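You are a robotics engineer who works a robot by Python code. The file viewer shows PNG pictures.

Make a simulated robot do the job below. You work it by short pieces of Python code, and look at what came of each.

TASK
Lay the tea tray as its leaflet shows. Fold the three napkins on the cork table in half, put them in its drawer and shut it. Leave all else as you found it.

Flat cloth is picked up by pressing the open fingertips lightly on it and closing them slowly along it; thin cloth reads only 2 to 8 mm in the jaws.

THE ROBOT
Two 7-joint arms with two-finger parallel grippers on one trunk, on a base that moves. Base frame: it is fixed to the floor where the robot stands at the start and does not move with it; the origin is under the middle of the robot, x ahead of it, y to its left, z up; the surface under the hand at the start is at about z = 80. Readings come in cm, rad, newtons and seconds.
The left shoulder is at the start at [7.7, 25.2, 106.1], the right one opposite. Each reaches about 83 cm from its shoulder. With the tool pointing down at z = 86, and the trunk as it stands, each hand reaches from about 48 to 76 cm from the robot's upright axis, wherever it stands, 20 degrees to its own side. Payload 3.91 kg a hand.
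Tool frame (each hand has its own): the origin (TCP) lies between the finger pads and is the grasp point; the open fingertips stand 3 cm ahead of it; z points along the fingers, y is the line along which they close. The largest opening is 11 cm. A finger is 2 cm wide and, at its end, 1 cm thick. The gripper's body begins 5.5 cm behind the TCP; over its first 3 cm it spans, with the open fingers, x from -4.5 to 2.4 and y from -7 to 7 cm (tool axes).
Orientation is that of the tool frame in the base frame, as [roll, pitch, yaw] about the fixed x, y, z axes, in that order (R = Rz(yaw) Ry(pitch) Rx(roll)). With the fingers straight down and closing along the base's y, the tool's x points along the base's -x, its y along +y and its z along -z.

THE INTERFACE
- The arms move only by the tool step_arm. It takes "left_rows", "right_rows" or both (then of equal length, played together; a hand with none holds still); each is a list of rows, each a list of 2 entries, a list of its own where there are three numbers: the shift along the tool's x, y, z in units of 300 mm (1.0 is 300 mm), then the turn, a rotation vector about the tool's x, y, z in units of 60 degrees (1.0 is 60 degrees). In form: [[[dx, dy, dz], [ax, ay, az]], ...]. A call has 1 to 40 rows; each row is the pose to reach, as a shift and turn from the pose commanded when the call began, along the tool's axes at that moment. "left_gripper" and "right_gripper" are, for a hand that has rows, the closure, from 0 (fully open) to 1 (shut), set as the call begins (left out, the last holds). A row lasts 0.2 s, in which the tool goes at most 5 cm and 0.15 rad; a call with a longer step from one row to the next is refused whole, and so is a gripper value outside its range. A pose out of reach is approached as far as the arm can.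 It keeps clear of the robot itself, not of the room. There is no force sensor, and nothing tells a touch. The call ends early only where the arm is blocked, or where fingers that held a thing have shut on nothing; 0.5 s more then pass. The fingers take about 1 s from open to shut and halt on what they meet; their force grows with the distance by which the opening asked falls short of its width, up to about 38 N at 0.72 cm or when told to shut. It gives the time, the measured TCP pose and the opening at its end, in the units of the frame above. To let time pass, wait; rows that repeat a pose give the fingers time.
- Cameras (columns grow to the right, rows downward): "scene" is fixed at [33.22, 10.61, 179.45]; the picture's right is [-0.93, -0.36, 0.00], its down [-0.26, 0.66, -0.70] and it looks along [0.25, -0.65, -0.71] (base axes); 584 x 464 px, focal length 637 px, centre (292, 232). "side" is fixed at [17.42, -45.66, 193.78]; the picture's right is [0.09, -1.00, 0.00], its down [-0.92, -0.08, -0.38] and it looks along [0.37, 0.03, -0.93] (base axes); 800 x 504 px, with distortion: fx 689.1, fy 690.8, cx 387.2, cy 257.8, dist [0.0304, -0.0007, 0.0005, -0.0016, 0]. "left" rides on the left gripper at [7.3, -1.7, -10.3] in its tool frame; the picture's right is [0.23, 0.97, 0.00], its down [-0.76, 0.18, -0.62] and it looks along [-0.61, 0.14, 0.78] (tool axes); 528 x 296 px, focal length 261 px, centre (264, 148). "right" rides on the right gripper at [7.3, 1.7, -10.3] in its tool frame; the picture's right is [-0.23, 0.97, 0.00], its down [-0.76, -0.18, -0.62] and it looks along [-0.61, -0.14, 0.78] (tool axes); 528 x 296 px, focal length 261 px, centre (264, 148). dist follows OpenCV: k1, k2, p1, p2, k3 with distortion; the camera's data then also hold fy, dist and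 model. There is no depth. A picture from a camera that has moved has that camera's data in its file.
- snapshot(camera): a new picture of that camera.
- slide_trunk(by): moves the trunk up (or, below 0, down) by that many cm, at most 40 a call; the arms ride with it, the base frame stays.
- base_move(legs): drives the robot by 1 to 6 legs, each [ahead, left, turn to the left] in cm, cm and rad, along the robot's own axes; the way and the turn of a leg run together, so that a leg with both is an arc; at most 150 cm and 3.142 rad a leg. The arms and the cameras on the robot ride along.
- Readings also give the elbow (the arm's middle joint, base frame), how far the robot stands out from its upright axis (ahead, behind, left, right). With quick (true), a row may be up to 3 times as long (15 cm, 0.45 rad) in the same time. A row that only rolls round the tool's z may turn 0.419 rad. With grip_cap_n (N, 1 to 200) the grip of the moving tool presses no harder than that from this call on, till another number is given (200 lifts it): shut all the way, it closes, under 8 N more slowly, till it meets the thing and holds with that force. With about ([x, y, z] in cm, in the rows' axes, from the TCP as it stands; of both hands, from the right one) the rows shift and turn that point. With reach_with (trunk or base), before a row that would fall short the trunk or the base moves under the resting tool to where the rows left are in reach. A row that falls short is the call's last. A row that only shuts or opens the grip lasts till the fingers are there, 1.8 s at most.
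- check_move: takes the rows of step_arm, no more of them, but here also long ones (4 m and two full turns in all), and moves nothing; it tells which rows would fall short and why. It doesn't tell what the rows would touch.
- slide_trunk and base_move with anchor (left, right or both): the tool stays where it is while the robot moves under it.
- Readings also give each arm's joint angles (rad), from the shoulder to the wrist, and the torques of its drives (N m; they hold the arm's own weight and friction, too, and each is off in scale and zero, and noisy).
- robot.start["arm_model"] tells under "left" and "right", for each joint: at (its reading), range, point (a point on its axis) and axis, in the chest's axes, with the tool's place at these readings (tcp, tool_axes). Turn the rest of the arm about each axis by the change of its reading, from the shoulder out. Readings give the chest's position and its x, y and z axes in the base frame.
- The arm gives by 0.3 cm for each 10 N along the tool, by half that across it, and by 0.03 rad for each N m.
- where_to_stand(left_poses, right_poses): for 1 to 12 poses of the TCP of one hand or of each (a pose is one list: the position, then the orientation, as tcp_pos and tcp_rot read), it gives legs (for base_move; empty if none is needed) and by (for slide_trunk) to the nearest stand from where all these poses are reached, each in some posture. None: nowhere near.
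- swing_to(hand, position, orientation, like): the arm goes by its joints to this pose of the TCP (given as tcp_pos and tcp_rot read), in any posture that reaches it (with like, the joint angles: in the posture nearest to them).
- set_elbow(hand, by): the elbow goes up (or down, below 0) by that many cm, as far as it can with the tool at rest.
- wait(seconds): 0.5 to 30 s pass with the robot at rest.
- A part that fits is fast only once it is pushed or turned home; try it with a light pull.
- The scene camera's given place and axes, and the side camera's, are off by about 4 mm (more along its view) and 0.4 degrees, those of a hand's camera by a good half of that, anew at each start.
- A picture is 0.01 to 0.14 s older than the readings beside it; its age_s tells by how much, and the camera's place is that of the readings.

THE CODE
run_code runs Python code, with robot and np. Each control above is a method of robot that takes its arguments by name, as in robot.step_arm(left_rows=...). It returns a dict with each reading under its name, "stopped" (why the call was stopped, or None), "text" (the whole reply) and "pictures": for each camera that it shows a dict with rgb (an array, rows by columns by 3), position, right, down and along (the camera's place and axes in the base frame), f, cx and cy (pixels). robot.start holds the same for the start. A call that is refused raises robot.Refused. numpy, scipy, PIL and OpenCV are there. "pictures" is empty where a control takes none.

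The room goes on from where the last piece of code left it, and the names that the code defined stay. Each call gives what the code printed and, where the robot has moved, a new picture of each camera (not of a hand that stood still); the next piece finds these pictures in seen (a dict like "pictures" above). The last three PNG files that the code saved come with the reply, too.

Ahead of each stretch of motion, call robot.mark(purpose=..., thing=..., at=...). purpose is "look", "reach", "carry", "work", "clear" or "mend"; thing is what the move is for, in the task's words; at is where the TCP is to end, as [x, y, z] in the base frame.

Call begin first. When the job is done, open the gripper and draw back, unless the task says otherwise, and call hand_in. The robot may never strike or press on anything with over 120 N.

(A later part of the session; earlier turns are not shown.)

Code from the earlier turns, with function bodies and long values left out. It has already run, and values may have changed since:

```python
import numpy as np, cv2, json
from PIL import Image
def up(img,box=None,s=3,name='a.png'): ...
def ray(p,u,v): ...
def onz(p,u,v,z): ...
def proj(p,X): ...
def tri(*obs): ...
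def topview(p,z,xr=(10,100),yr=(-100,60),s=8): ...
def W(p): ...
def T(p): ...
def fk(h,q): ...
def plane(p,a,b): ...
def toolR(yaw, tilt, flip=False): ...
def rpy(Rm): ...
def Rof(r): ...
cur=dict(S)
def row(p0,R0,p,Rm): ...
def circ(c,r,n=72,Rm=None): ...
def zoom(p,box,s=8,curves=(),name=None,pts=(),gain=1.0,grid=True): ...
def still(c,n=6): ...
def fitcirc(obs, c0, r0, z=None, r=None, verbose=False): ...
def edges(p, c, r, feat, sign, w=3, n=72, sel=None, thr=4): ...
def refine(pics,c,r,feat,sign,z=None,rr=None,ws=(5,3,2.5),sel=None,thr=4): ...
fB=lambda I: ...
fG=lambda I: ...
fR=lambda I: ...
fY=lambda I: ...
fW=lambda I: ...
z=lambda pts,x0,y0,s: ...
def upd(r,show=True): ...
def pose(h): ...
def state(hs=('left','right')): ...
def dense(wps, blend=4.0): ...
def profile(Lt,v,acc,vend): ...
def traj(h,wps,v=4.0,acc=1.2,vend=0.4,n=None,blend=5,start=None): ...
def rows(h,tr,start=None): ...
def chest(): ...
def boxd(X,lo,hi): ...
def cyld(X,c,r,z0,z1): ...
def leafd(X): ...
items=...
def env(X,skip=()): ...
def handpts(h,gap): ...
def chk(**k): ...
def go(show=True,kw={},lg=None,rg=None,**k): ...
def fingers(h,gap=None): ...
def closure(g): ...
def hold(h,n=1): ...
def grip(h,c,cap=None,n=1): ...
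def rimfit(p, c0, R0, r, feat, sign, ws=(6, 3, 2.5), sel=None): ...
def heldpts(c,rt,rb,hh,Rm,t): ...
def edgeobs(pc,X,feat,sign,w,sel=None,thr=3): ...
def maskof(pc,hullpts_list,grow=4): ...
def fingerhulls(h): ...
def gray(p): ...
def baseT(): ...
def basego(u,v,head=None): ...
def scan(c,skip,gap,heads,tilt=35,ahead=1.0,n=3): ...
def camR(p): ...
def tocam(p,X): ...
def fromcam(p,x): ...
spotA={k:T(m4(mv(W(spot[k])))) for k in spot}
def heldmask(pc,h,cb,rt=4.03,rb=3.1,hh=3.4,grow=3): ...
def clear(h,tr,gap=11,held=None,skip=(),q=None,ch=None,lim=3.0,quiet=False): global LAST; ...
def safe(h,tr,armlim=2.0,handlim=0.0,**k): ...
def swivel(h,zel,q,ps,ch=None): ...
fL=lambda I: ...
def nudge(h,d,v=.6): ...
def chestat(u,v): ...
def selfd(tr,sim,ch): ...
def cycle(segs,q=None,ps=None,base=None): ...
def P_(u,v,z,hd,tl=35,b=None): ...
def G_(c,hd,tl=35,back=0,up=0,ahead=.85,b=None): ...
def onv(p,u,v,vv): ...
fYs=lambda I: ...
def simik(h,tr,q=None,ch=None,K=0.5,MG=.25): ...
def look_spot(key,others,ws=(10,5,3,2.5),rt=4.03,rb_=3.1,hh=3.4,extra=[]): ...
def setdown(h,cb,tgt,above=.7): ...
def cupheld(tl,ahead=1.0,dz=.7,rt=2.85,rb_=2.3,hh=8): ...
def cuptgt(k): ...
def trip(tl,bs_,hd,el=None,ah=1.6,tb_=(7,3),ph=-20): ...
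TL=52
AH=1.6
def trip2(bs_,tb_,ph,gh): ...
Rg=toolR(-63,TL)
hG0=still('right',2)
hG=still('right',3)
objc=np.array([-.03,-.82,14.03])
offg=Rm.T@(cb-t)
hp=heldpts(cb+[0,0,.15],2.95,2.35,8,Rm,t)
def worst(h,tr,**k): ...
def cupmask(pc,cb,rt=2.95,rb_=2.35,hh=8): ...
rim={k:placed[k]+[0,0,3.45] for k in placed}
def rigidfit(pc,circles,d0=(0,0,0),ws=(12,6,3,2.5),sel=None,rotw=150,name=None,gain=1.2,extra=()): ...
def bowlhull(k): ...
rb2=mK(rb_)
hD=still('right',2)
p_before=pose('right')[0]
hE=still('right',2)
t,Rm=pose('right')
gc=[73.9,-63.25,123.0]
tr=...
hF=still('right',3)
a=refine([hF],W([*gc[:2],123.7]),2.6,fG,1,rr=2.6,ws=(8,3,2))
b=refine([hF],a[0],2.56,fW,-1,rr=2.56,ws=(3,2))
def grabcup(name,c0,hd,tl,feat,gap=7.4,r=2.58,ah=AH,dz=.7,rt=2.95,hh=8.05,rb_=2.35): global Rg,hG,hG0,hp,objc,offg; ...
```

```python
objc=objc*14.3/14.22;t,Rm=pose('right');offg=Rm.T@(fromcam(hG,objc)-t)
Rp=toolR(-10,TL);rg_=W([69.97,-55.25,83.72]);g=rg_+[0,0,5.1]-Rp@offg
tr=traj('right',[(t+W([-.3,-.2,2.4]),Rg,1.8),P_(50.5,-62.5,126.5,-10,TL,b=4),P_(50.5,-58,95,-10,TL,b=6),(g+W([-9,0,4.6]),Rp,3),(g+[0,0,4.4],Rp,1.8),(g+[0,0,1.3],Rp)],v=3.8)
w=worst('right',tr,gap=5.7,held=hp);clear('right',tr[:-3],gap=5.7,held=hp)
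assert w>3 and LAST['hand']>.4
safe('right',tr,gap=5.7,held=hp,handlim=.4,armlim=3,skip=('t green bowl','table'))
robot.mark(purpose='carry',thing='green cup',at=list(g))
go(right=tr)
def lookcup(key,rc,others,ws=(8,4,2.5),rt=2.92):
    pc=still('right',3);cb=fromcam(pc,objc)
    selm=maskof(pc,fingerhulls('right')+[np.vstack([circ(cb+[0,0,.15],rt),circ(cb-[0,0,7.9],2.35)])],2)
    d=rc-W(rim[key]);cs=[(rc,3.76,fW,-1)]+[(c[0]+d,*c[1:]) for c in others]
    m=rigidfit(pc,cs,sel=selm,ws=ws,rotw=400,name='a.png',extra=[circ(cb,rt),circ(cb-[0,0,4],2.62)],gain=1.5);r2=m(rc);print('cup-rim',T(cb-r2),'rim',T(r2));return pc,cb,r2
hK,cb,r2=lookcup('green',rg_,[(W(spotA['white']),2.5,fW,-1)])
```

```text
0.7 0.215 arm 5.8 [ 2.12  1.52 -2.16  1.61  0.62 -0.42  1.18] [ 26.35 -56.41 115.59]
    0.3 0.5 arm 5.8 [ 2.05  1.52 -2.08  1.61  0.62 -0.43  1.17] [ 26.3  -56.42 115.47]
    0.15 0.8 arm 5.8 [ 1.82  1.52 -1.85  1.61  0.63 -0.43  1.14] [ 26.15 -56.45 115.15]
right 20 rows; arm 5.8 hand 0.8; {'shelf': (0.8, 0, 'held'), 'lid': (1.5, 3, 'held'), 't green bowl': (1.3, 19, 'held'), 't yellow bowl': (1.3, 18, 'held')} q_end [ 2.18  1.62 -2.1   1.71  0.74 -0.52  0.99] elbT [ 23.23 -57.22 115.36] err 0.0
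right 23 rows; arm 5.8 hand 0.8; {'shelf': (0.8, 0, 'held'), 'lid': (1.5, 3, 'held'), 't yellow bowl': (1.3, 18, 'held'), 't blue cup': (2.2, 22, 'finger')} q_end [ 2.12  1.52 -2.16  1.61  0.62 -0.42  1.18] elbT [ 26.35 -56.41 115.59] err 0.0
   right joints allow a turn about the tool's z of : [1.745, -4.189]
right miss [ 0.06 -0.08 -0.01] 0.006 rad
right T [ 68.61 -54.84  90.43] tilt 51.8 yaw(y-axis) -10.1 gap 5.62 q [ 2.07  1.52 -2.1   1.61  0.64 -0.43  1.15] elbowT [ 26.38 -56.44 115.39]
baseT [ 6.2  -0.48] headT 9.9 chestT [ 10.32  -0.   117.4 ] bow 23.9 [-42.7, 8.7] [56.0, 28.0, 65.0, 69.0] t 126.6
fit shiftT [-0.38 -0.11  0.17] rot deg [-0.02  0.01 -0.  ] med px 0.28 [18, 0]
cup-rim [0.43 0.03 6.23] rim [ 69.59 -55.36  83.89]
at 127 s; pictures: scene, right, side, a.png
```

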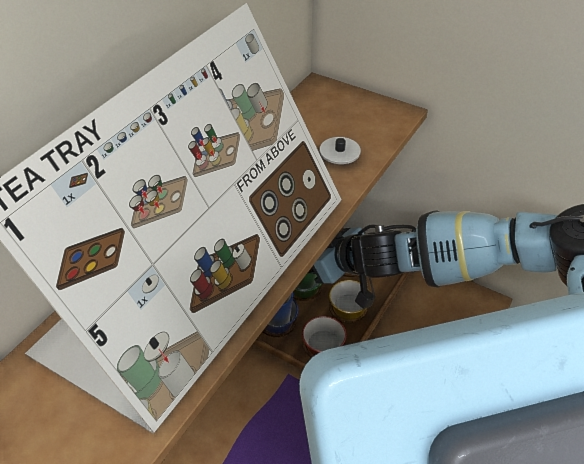

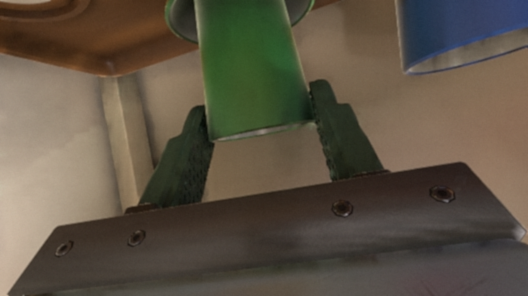

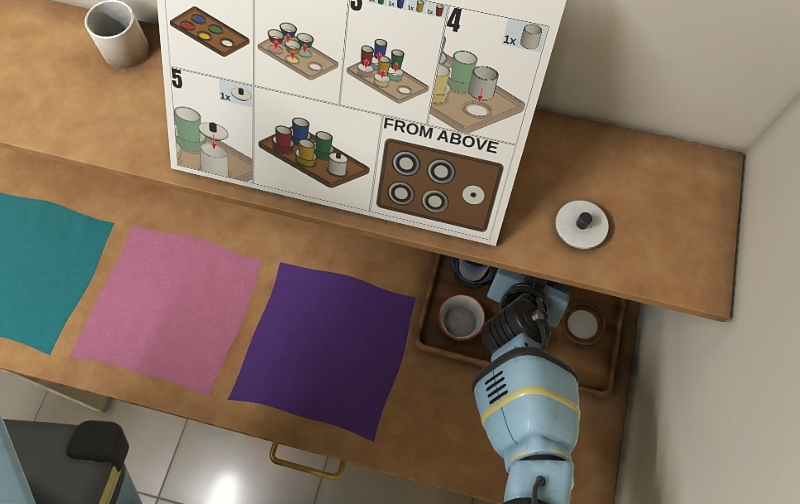

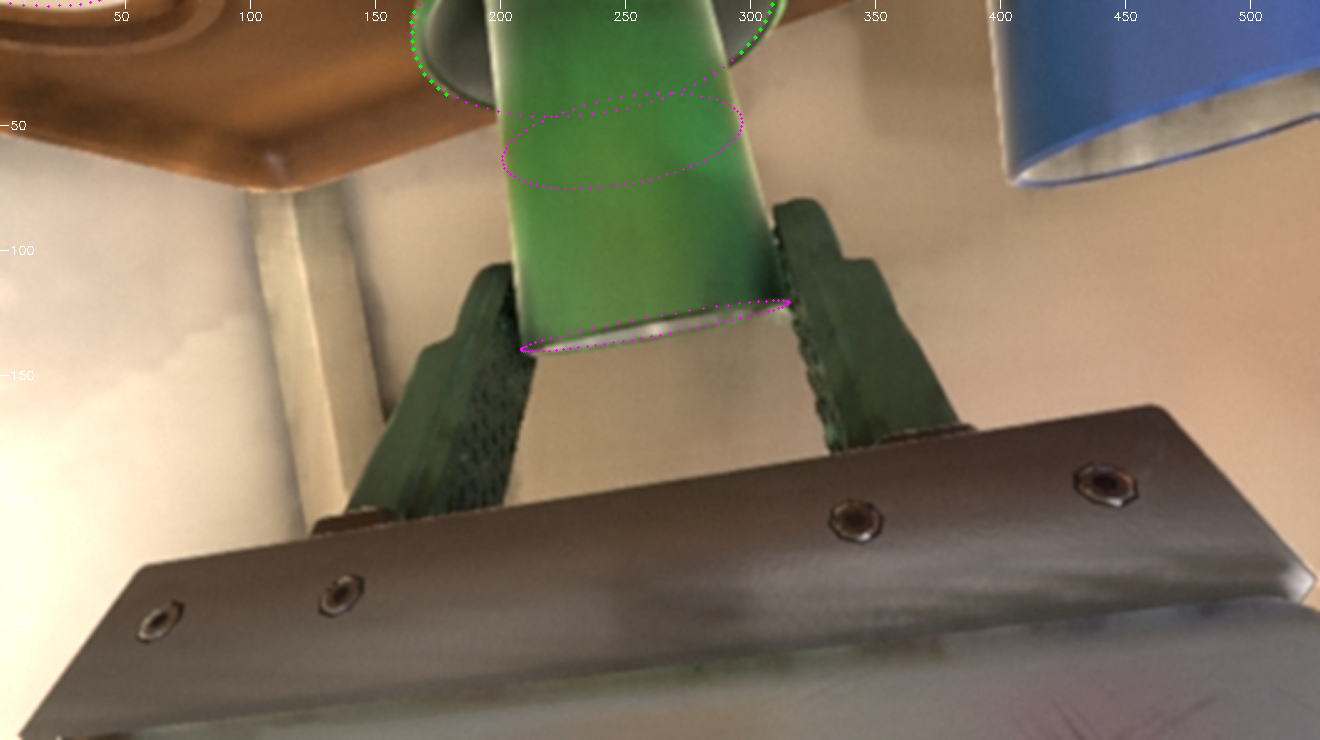

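```python
selm=maskof(hK,fingerhulls('right')+[np.vstack([circ(cb+[0,0,.15],2.92),circ(cb-[0,0,7.9],2.35)])],3)
m=rigidfit(hK,[(rg_+[0,0,.05],4.03,fG,-1)],sel=selm,ws=(5,3,2.5),rotw=1000);r2=m(rg_);print('outer',T(r2),T(cb-r2))
m=rigidfit(hK,[(rg_,3.76,fG,1)],sel=selm,ws=(5,3,2.5),rotw=1000);r3=m(rg_);print('inner',T(r3),T(cb-r3))
bcp=W([69.95,-45.25,88.7]);a=rimfit(hK,bcp,None,2.58,fB,1,ws=(8,4,2.5));print('blue cup',T(a[0]),a[1:])
zoom(hK,(150,0,330,70),8,[circ(rg_,3.76),circ(rg_+[0,0,.05],4.03)],name='a.png',gain=1.8)
zoom(hK,(380,0,528,90),8,[circ(bcp,2.58),circ(bcp,2.92),circ(bcp-[0,0,2],2.77),circ(bcp-[0,0,4],2.62)],name='b.png',gain=1.5);
```

```text
fit shiftT [ 0.15 -0.13 -0.11] rot deg [-0.  0.  0.] med px 0.19 [21]
outer [ 70.12 -55.38  83.61] [-0.09  0.04  6.52]
fit shiftT [-0.1  -0.03  0.02] rot deg [0. 0. 0.] med px 0.37 [9]
inner [ 69.87 -55.28  83.74] [ 0.16 -0.05  6.38]
blue cup [ 69.54 -45.29  88.69] (array([-0.19,  1.68]), 0.08938873282299087, 48)
at 127 s; pictures: a.png, b.png
```

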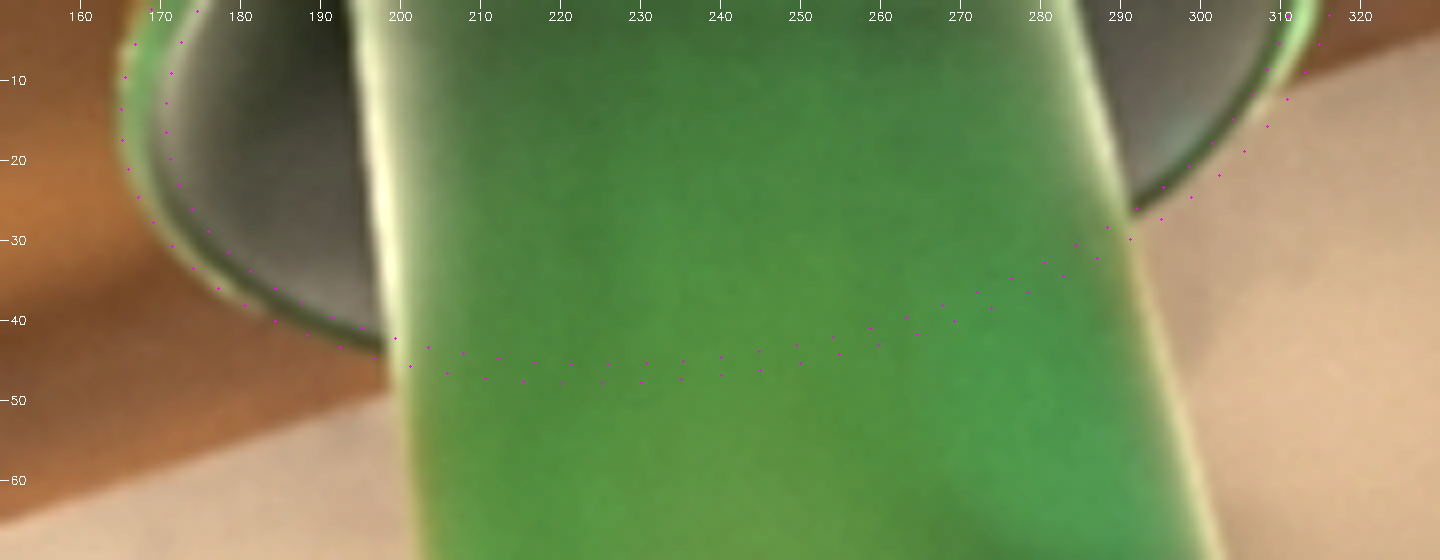

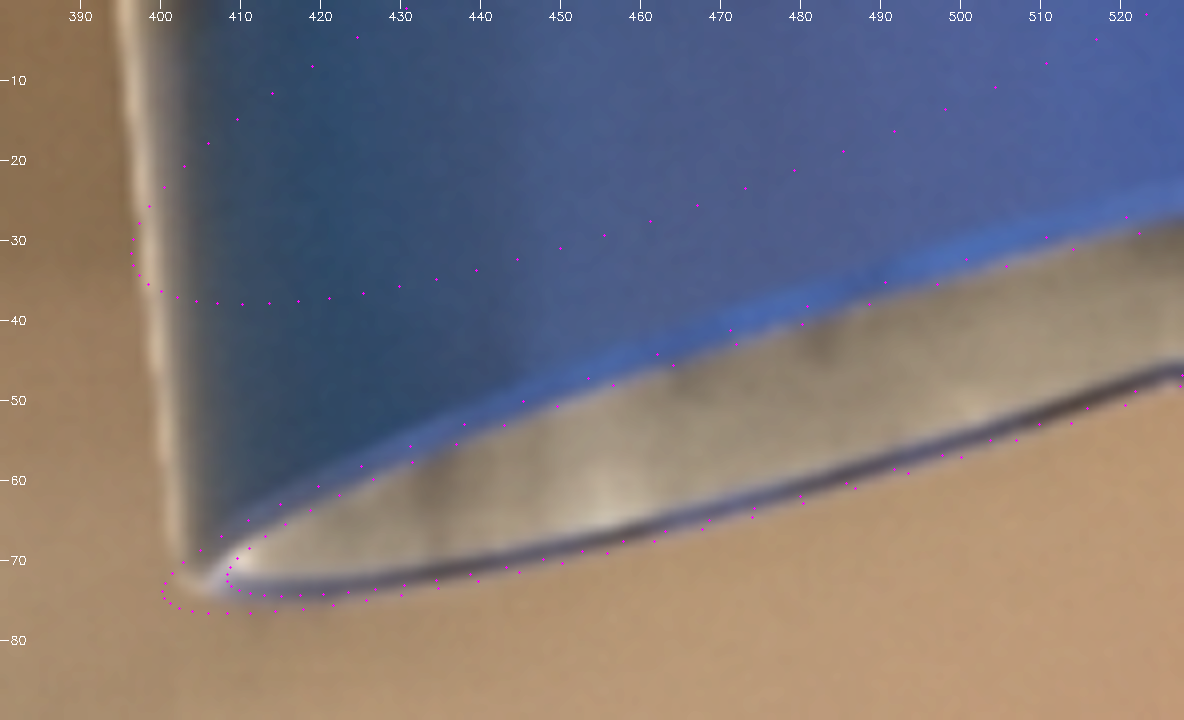

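```python
nudge('right',W([-.03,-.03,-1.37]),v=.8)
hD=still('right',2);p_before=pose('right')[0]
robot.mark(purpose='clear',thing='green cup',at=list(W([62,-54,94])))
grip('right',closure(7.4))
hE=still('right',2);print('shift on release',cv2.phaseCorrelate(gray(hD)[105:160,215:305],gray(hE)[105:160,215:305])[0],'tcp',T(pose('right')[0]-p_before))
Image.fromarray(np.hstack([zoom(hD,(160,0,330,160),4.5,gain=1.5),zoom(hE,(160,0,330,160),4.5,gain=1.5)])).save('a.png')
items['t green cup']=([70,-55.3],2.95,80.9,88.9)
simik.__defaults__=(None,None,.4,.45)
yc=[64.7,40.2,122.9];rc=[75.9,39.2,122.9];t,Rm=pose('right');tl=45;H=cupheld(tl,AH);ty=cuptgt('yellow');tr_=cuptgt('red')
scan([64.7,40.2,122.9],('yellow cup','shelf'),7.4,range(-10,60,15),tilt=tl,ahead=AH)
for bl,bt,hd in[((3,45),(3,20),25),((4,40),(3,20),30),((5,38),(3,18),35)]:
    print(bl,bt,hd)
    cycle([('out',[(t-Rm[:,2]*6.5,Rm,3),P_(50.5,-48,97,0,50,b=8),P_(51,-30,126,15,tl)],dict(gap=7.4)),('base',bl),
      ('to pre',[G_(yc,hd,tl,back=6.5,ahead=AH)],dict(gap=7.4)),('grasp',[G_(yc,hd,tl,ahead=AH)],dict(gap=7.4,skip=('yellow cup','shelf'))),
      ('lift',[G_(yc,hd,tl,up=1.8,ahead=AH,b=1.2),P_(51,bl[1]-18,125.5,20,tl,b=4),P_(51,bl[1]-40,97,-10,tl)],dict(gap=5.7,held=H,skip=('yellow cup',))),('base',bt),
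      ('place',[P_(53,-50,94,-20,tl),G_(ty,-20,tl,up=4.4,ahead=AH,b=1.8),G_(ty,-20,tl,up=1,ahead=AH)],dict(gap=5.7,skip=('yellow cup',)))])
```

```text
right joints allow a turn about the tool's z of : [1.745, -4.363]
right miss [-0.06 -0.07 -0.05] 0.002 rad
gap 7.42 None
shift on release (-0.12267575852268209, -0.5521295823353611) tcp [0.   0.03 0.  ]
-10 [('red cup', 7.0), ('wallB', 13.8), ('pot', 25.9)]
5 [('red cup', 6.7), ('wallB', 14.2), ('pot', 25.8)]
20 [('red cup', 5.6), ('wallB', 13.1), ('pot', 24.9)]
35 [('red cup', 4.5), ('wallB', 12.2), ('pot', 23.1)]
50 [('red cup', 3.7), ('wallB', 11.6), ('pot', 21.6)]
(3, 45) (3, 20) 25
  out      n17 arm 6.6 hand 0.6 self 16.5 err 0.0 J4max 2.46 J6min -1.66 [ 2.24  1.43 -0.93  2.26  1.63 -1.66  0.76] [ 28.32 -55.54 120.15]
  to pre   n10 arm 11.9 hand 3.4 self 5.9 err 0.0 J4max 2.26 J6min -1.66 [ 2.36  0.72 -1.24  1.82  1.39 -1.54  0.85] [ 40.96   5.76 127.29]
  grasp    n5 arm 13.8 hand 5.2 self 6.2 err 0.0 J4max 1.81 J6min -1.52 [ 2.27  0.67 -1.3   1.76  1.29 -1.43  0.83] [ 42.47   7.26 125.06]
  lift     n18 arm 9.4 hand 0.5 self 7.1 err 0.0 J4max 2.50 J6min -1.58 [ 1.85  1.78 -1.69  2.4   0.64 -1.03  1.28] [ 14.91 -12.41 116.79]
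  place    n14 arm 7.4 hand 3.4 self 21.9 err 0.0 J4max 2.38 J6min -1.00 [ 1.69  1.57 -1.75  1.04  1.95 -0.38 -0.16] [ 21.44 -36.39 115.2 ]
(4, 40) (3, 20) 30
  out      n17 arm 6.6 hand 0.6 self 16.5 err 0.0 J4max 2.46 J6min -1.66 [ 2.24  1.43 -0.93  2.26  1.63 -1.66  0.76] [ 28.32 -55.54 120.15]
  to pre   n11 arm 11.9 hand 3.4 self 3.9 err 0.0 J4max 2.26 J6min -1.66 [ 2.35  0.62 -1.24  1.78  1.39 -1.51  0.84] [ 43.2    3.71 127.76]
  grasp    n5 arm 13.6 hand 4.9 self 4.4 err 0.0 J4max 1.78 J6min -1.50 [ 2.26  0.57 -1.3   1.71  1.3  -1.41  0.82] [ 44.65   5.47 125.46]
  lift     n19 arm 9.4 hand 0.5 self 4.8 err 0.8 J4max 2.51 J6min -1.59 [ 1.86  1.81 -1.71  2.43  0.63 -1.03  1.28] [ 14.95 -17.45 116.79]
  place    n14 arm 7.4 hand 3.4 self 21.5 err 0.0 J4max 2.41 J6min -1.00 [ 1.7   1.57 -1.76  1.04  1.95 -0.38 -0.16] [ 21.44 -36.39 115.2 ]
(5, 38) (3, 18) 35
  out      n17 arm 6.6 hand 0.6 self 16.5 err 0.0 J4max 2.46 J6min -1.66 [ 2.24  1.43 -0.93  2.26  1.63 -1.66  0.76] [ 28.32 -55.54 120.15]
  to pre   n12 arm 11.9 hand 3.4 self 3.5 err 0.0 J4max 2.26 J6min -1.66 [ 2.33  0.6  -1.22  1.78  1.42 -1.48  0.78] [ 44.57   2.36 127.48]
  grasp    n5 arm 13.1 hand 4.5 self 4.1 err 0.0 J4max 1.77 J6min -1.47 [ 2.25  0.54 -1.28  1.71  1.32 -1.39  0.76] [ 46.     4.34 125.2 ]
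  lift     n19 arm 9.0 hand 0.6 self 4.0 err 2.3 J4max 2.51 J6min -1.60 [ 1.87  1.84 -1.72  2.46  0.62 -1.03  1.28] [ 14.96 -19.46 116.83]
  place    n14 arm 7.3 hand 3.4 self 21.0 err 0.0 J4max 2.44 J6min -1.00 [ 1.69  1.6  -1.74  1.15  1.73 -0.37  0.06] [ 20.46 -38.64 115.56]
at 128 s; pictures: scene, right, side, a.png
```

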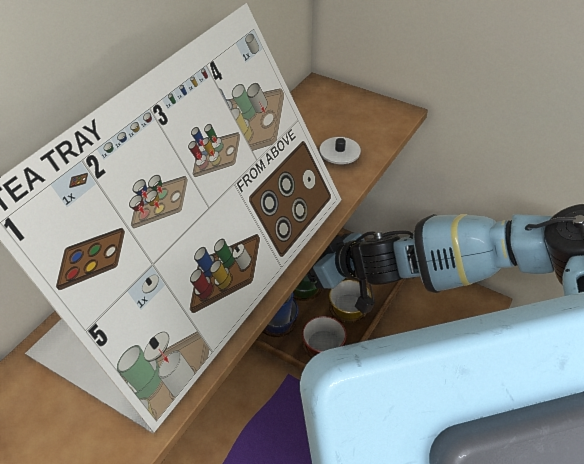

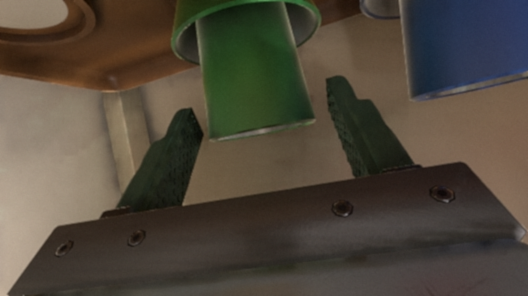

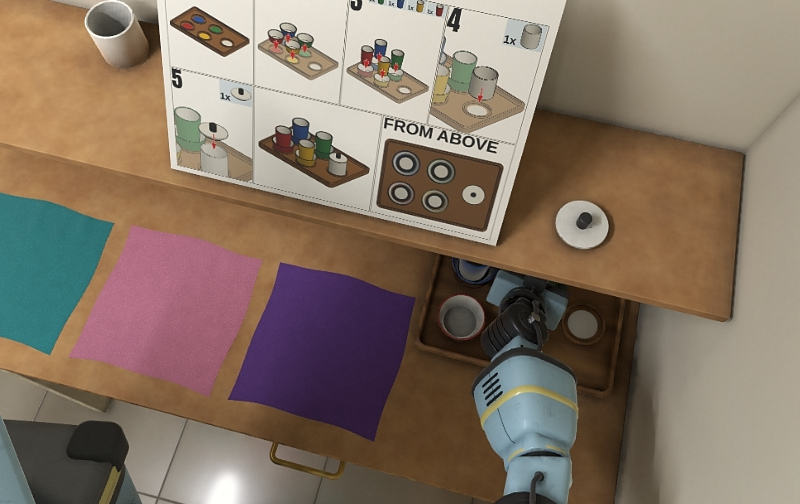

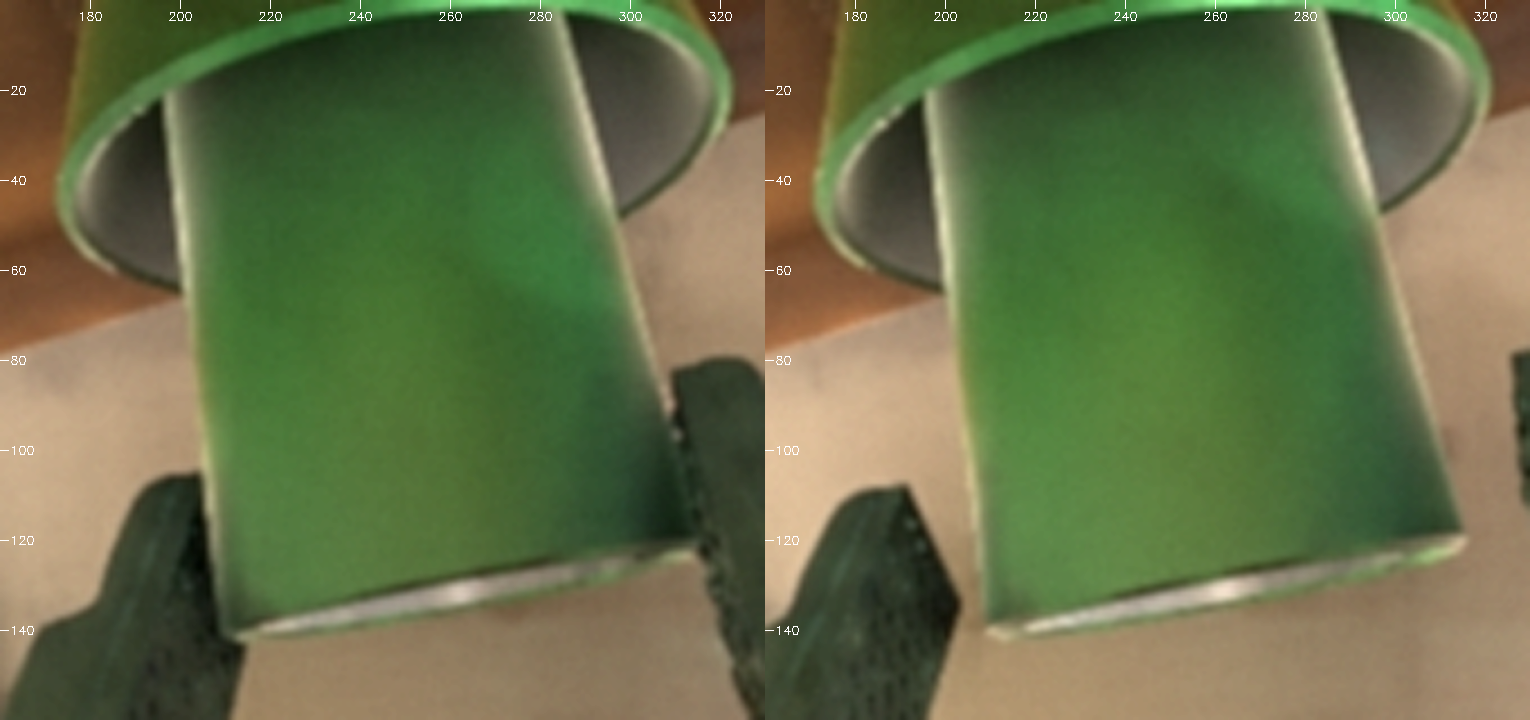

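```python
tl=40
tr=traj('right',[(t-Rm[:,2]*6.5,Rm,3),P_(51,-50,97,0,48,b=8),P_(51.5,-32,126,15,tl)],v=4.3);safe('right',tr,gap=7.4,handlim=.5,armlim=3)
robot.mark(purpose='reach',thing='yellow cup',at=list(G_(yc,22,tl,ahead=AH)[0]))
go(right=tr,show=False);basego(3.5,46)
tr=traj('right',[G_(yc,22,tl,back=6.5,ahead=AH)],v=4.2);safe('right',tr,gap=7.4,handlim=1.5,armlim=3)
go(right=tr)
hF=still('right',3)
a=refine([hF],W([*yc[:2],123.6]),2.55,fYs,-1,rr=2.55,ws=(12,5,2));print('Y',T(a[0]),a[2:])
b=refine([hF],W([*rc[:2],123.6]),2.55,fR,1,rr=2.55,ws=(8,4,2),sel=maskof(hF,fingerhulls('right')));print('R',T(b[0]),b[2:])
zoom(hF,(130,0,370,170),6,[circ(a[0],2.55),circ(a[0],2.9),circ(a[0]-[0,0,8],2.3),circ(b[0],2.55)],name='a.png');
```

```text
right 17 rows; arm 6.5 hand 0.6; {'t blue cup': (1.5, 0, 'finger'), 't green cup': (0.6, 0, 'finger')} q_end [ 2.26  1.42 -0.95  2.18  1.68 -1.73  0.68] elbT [ 28.44 -55.48 120.23] err 0.0
   right joints allow a turn about the tool's z of : [2.269, -3.665]
right miss [0.18 0.19 0.01] 0.010 rad
left T [33.08 96.48 95.07] tilt 10.3 yaw(y-axis) 15.5 gap 10.99 q [ 1.83  1.64 -1.52  2.21  1.4  -1.34  0.69] elbowT [  0.51 104.68 116.8 ]
right T [ 49.13  14.72 125.96] tilt 39.9 yaw(y-axis) 14.3 gap 7.42 q [ 2.2   1.41 -0.9   2.18  1.66 -1.74  0.69] elbowT [ 26.27  -8.83 120.21]
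baseT [ 4.51 45.99] headT 9.5 chestT [  7.82  46.56 117.53] bow 23.7 [-42.8, 8.6] [42.0, 28.0, 65.0, 65.0] t 136.8
right 10 rows; arm 12.0 hand 3.4; {} q_end [ 2.46  0.7  -1.35  1.76  1.5  -1.56  0.87] elbT [ 40.71   7.18 129.9 ] err 0.0
   right joints allow a turn about the tool's z of : [2.269, -3.84]
right miss [-0.   -0.01 -0.01] 0.005 rad
right T [ 59.87  38.24 129.09] tilt 40.2 yaw(y-axis) 22.2 gap 7.42 q [ 2.25  0.64 -1.07  1.76  1.35 -1.74  0.85] elbowT [ 43.24   8.98 125.9 ]
baseT [ 4.51 46.  ] headT 9.5 chestT [  7.77  46.5  117.73] bow 23.4 [-42.8, 8.6] [57.0, 28.0, 65.0, 51.0] t 139.3
Y [ 64.24  40.4  123.74] (0.02312057451150641, [72])
R [ 76.09  39.76 123.54] (0.025801258326326102, [72])
at 139 s; pictures: scene, right, left, side, a.png
```

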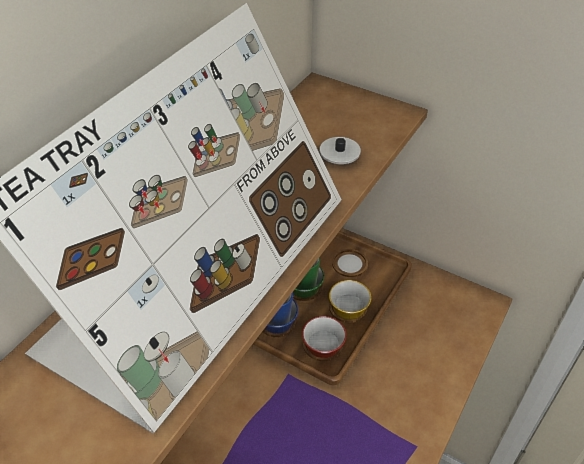

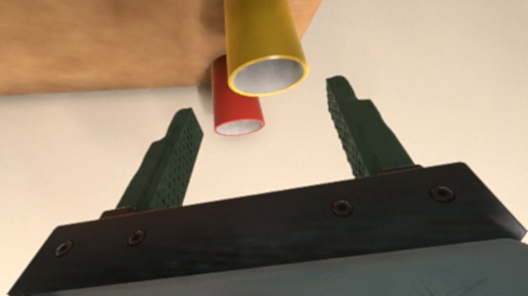

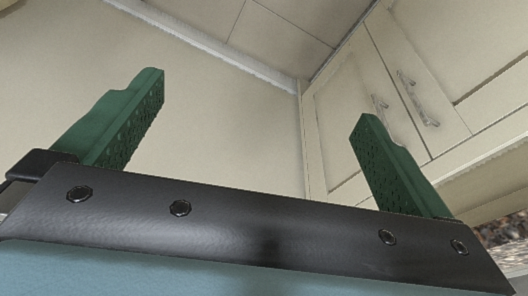

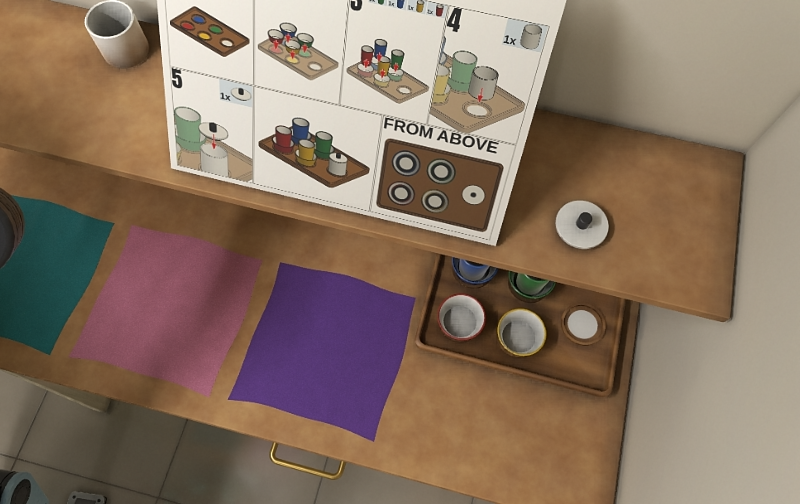

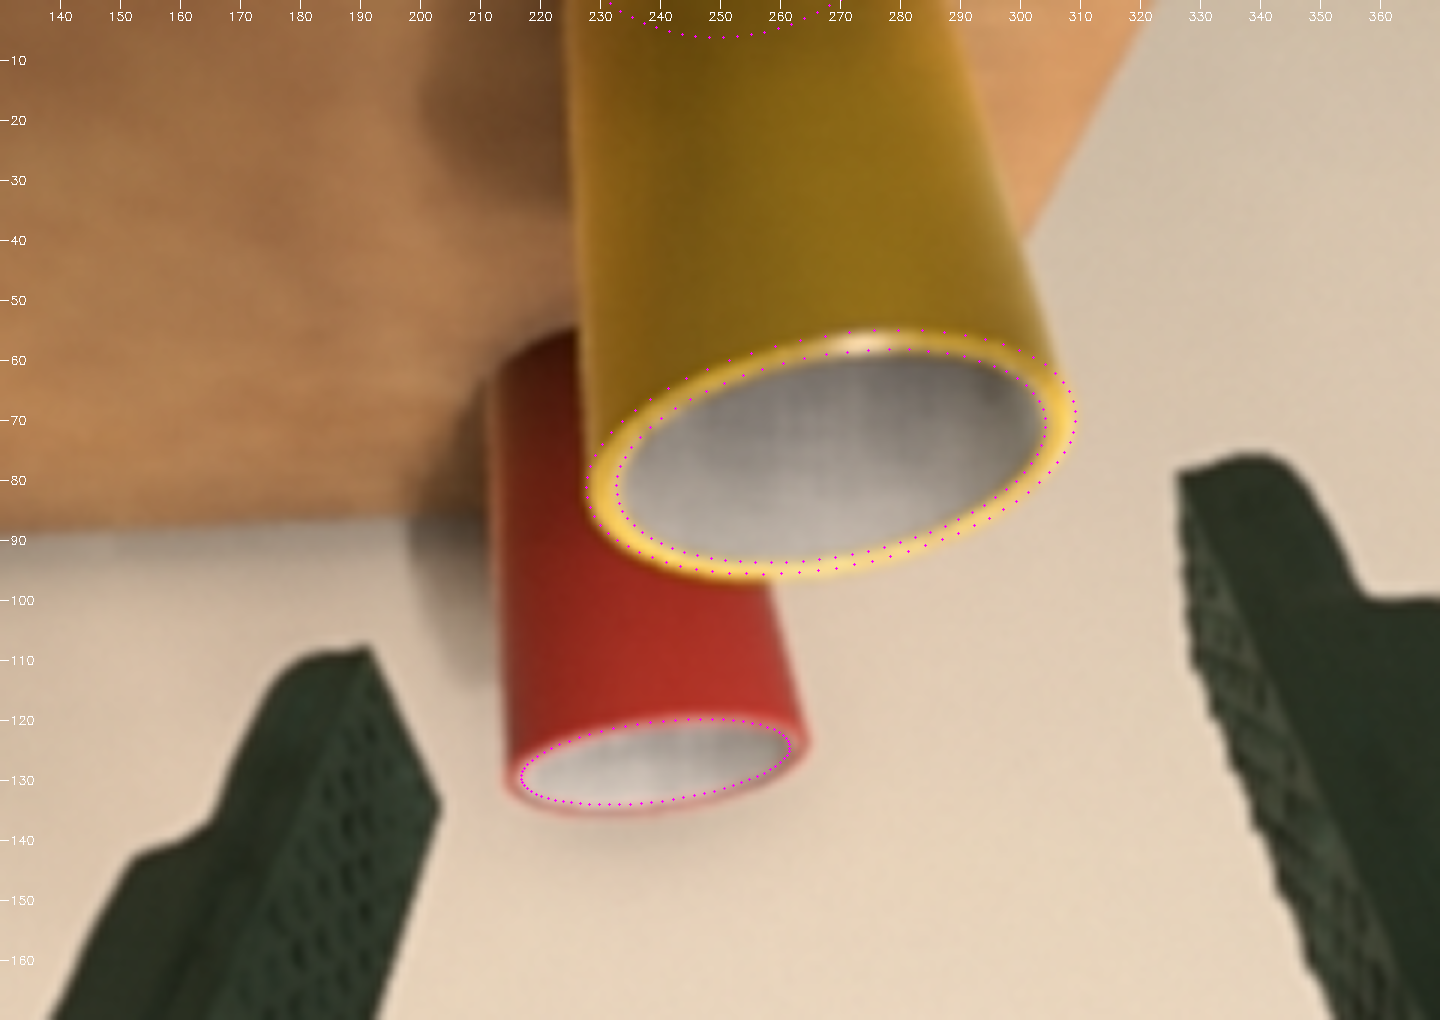

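```python
rc=list(T(b[0]));items['red cup']=(rc[:2],2.9,115.6,123.7)
grabcup('yellow cup',a[0],22,tl,(fYs,-1),r=2.55)
t,Rm=pose('right');(bu,bv),_=baseT()
tr=traj('right',[(t+W([-.3,0,2.0]),Rg,1.4),P_(51.3,bv-20,126,20,tl,b=4),P_(51.5,bv-44,97,-10,tl)],v=3.9)
safe('right',tr,gap=5.7,held=hp,handlim=.3,armlim=3)
robot.mark(purpose='carry',thing='yellow cup',at=list(G_(ty,-20,tl,ahead=AH)[0]))
go(right=tr);basego(4,18)
```

```text
right 5 rows; arm 5.8 hand 0.6; {'yellow cup': (0.6, 2, 'finger')} q_end [ 2.26  0.64 -1.27  1.73  1.33 -1.55  0.86] elbT [ 43.37   9.08 125.57] err 0.0
   right joints allow a turn about the tool's z of : [2.269, -3.84]
right miss [ 0.01 -0.09 -0.  ] 0.001 rad
joint [ 64.61  40.53 123.55] (np.float64(2.606706678544873), 0.023415901420763174, [72, 69]) tool [-0.64 -0.13  1.47]
gap 5.62 None
px shift on closing [-0.1  0.7]
objc [-0.15 -0.98 14.39] offg [-0.63 -0.22  1.48]
right 19 rows; arm 8.1 hand 0.5; {'shelf': (0.5, 0, 'held')} q_end [ 1.97  1.85 -1.74  2.3   0.86 -0.99  1.02] elbT [ 13.21 -11.4  116.2 ] err 0.0
   right joints allow a turn about the tool's z of : [1.92, -5.934]
right miss [-0.11 -0.    0.03] 0.004 rad
right T [51.39  2.   97.03] tilt 39.9 yaw(y-axis) -10.2 gap 5.62 q [ 1.65  1.84 -1.49  2.3   0.85 -0.93  1.1 ] elbowT [ 13.77 -11.39 119.  ]
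baseT [ 4.51 46.  ] headT 9.5 chestT [  7.8   46.54 117.59] bow 23.6 [-42.8, 8.6] [43.0, 28.0, 65.0, 65.0] t 146.4
left T [32.74 67.92 95.12] tilt 10.3 yaw(y-axis) 15.3 gap 10.99 q [ 1.82  1.64 -1.52  2.21  1.4  -1.34  0.69] elbowT [  0.22  76.36 116.82]
right T [ 50.95 -26.55  97.01] tilt 39.9 yaw(y-axis) -10.4 gap 5.62 q [ 1.65  1.84 -1.49  2.3   0.85 -0.93  1.1 ] elbowT [ 13.37 -39.76 118.99]
baseT [ 3.59 17.48] headT 9.5 chestT [  7.43  18.02 117.59] bow 23.6 [-42.9, 8.6] [43.0, 28.0, 65.0, 65.0] t 149.3
at 149 s; pictures: scene, right, left, side, a.png
```

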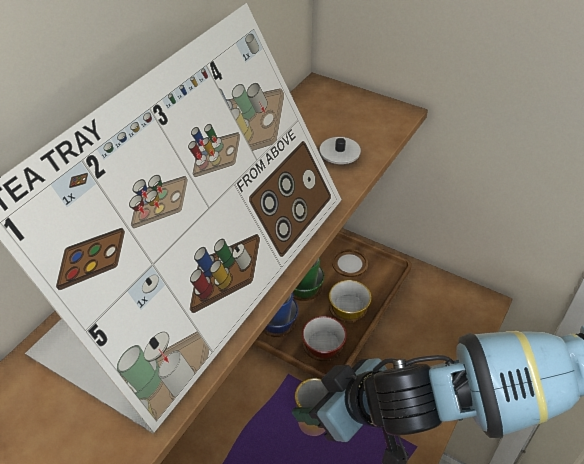

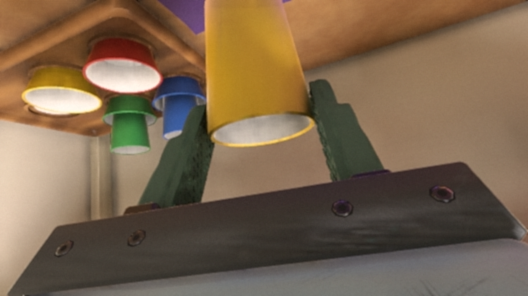

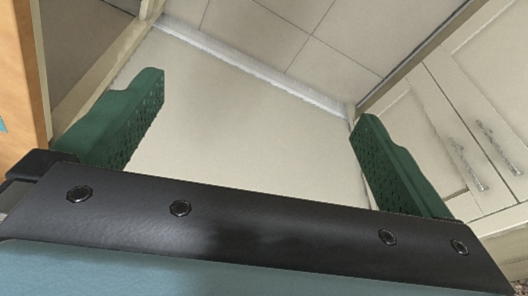

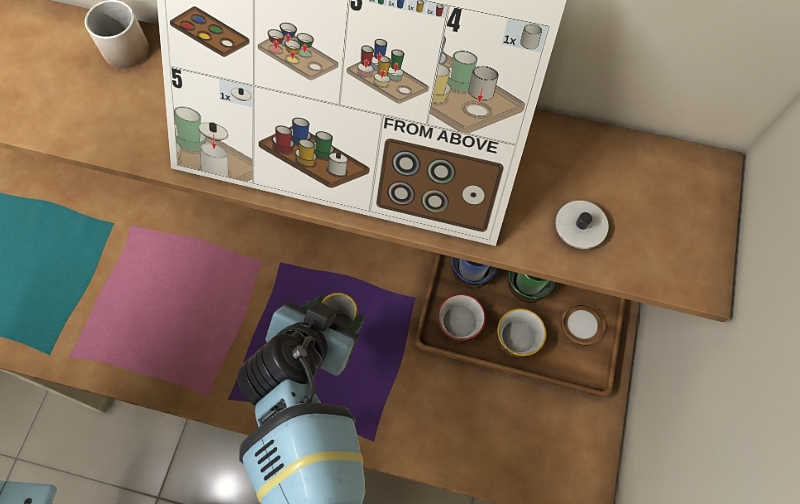

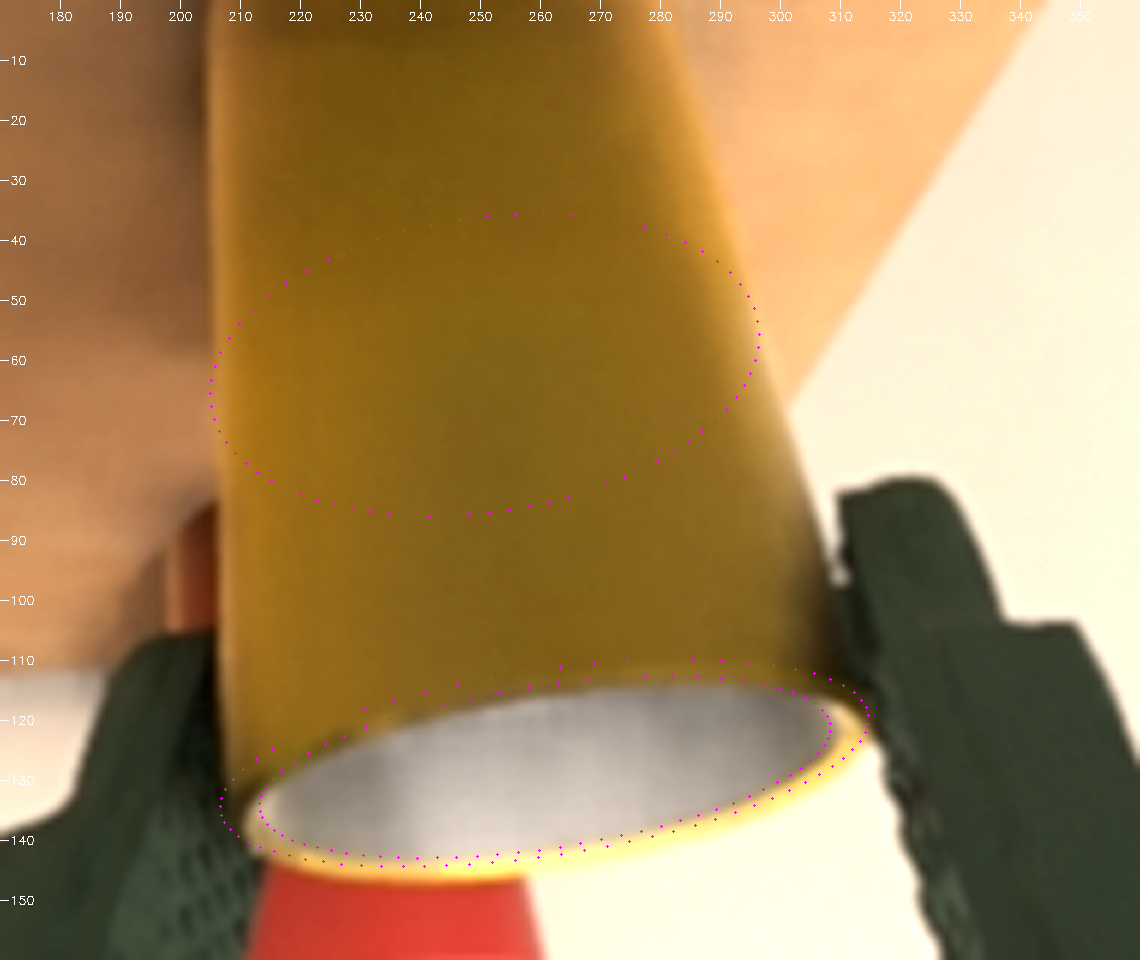

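```python
objc=np.array([-.13,-.92,14.37]);pc=still('right',2);t,Rm=pose('right');offg=Rm.T@(fromcam(pc,objc)-t)
def tocup(key,rc_,hd,tl,via):
    Rp=toolR(hd,tl);g=rc_+[0,0,5.1]-Rp@offg
    tr=traj('right',via+[(g+W([-.4,.3,4.7]),Rp,2.5),(g+[0,0,1.3],Rp)],v=3.8)
    w=worst('right',tr,gap=5.7,held=hp);clear('right',tr[:-3],gap=5.7,held=hp)
    assert w>3 and LAST['hand']>.4
    safe('right',tr,gap=5.7,held=hp,handlim=.4,armlim=3,skip=('t %s bowl'%key,'table'));go(right=tr)
ry_=W([60.0,-55.45,83.85])
tocup('yellow',ry_,-20,tl,[P_(54,-47,95,-18,tl,b=6)])
hK,cb,r2=lookcup('yellow',ry_,[])
selm=maskof(hK,fingerhulls('right')+[np.vstack([circ(cb+[0,0,.15],2.92),circ(cb-[0,0,7.9],2.35)])],3)
m=rigidfit(hK,[(ry_,3.76,fYs,-1)],sel=selm,ws=(6,3,2.5),rotw=1000);r3=m(ry_);print('inner',T(r3),T(cb-r3))
zoom(hK,(150,0,350,150),6,[circ(r3,3.76),circ(r3+[0,0,.05],4.03),circ(cb,2.6),circ(cb-[0,0,4],2.62)],name='b.png',gain=1.2);
```

```text
0.7 0.215 arm 6.1 [ 1.57  1.6  -1.56  1.17  1.69 -0.51  0.09] [ 20.61 -39.14 116.  ]
    0.3 0.5 arm 6.1 [ 1.57  1.6  -1.56  1.17  1.69 -0.51  0.09] [ 20.61 -39.14 116.  ]
    0.15 0.8 arm 6.1 [ 1.57  1.6  -1.57  1.17  1.69 -0.51  0.09] [ 20.61 -39.14 116.  ]
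right 9 rows; arm 6.1 hand 1.7; {'t yellow bowl': (1.7, 8, 'held'), 't red bowl': (2.0, 7, 'held')} q_end [ 1.6   1.69 -1.5   1.32  1.56 -0.59  0.2 ] elbT [ 18.03 -39.61 117.33] err 0.0
right 12 rows; arm 6.1 hand 2.0; {'trayrim': (2.4, 11, 'held'), 't red bowl': (2.0, 7, 'held')} q_end [ 1.57  1.6  -1.56  1.17  1.69 -0.51  0.09] elbT [ 20.61 -39.14 116.  ] err 0.0
   right joints allow a turn about the tool's z of : [2.793, -2.967]
right miss [-0.01  0.06  0.  ] 0.007 rad
right T [ 58.76 -54.66  90.92] tilt 40.2 yaw(y-axis) -19.9 gap 5.62 q [ 1.51  1.61 -1.52  1.17  1.69 -0.5   0.09] elbowT [ 20.66 -39.05 116.09]
baseT [ 3.6  17.51] headT 9.5 chestT [  7.46  18.11 117.6 ] bow 23.6 [-42.9, 8.6] [46.0, 28.0, 65.0, 85.0] t 152.1
fit shiftT [-0.4   0.08 -0.08] rot deg [ 0.02 -0.02  0.  ] med px 0.39 [21]
cup-rim [ 0.39 -0.07  6.49] rim [ 59.61 -55.36  83.77]
fit shiftT [-0.08  0.   -0.14] rot deg [-0.  0.  0.] med px 0.22 [24]
inner [ 59.92 -55.45  83.71] [0.08 0.02 6.55]
at 152 s; pictures: scene, right, side, a.png, b.png
```

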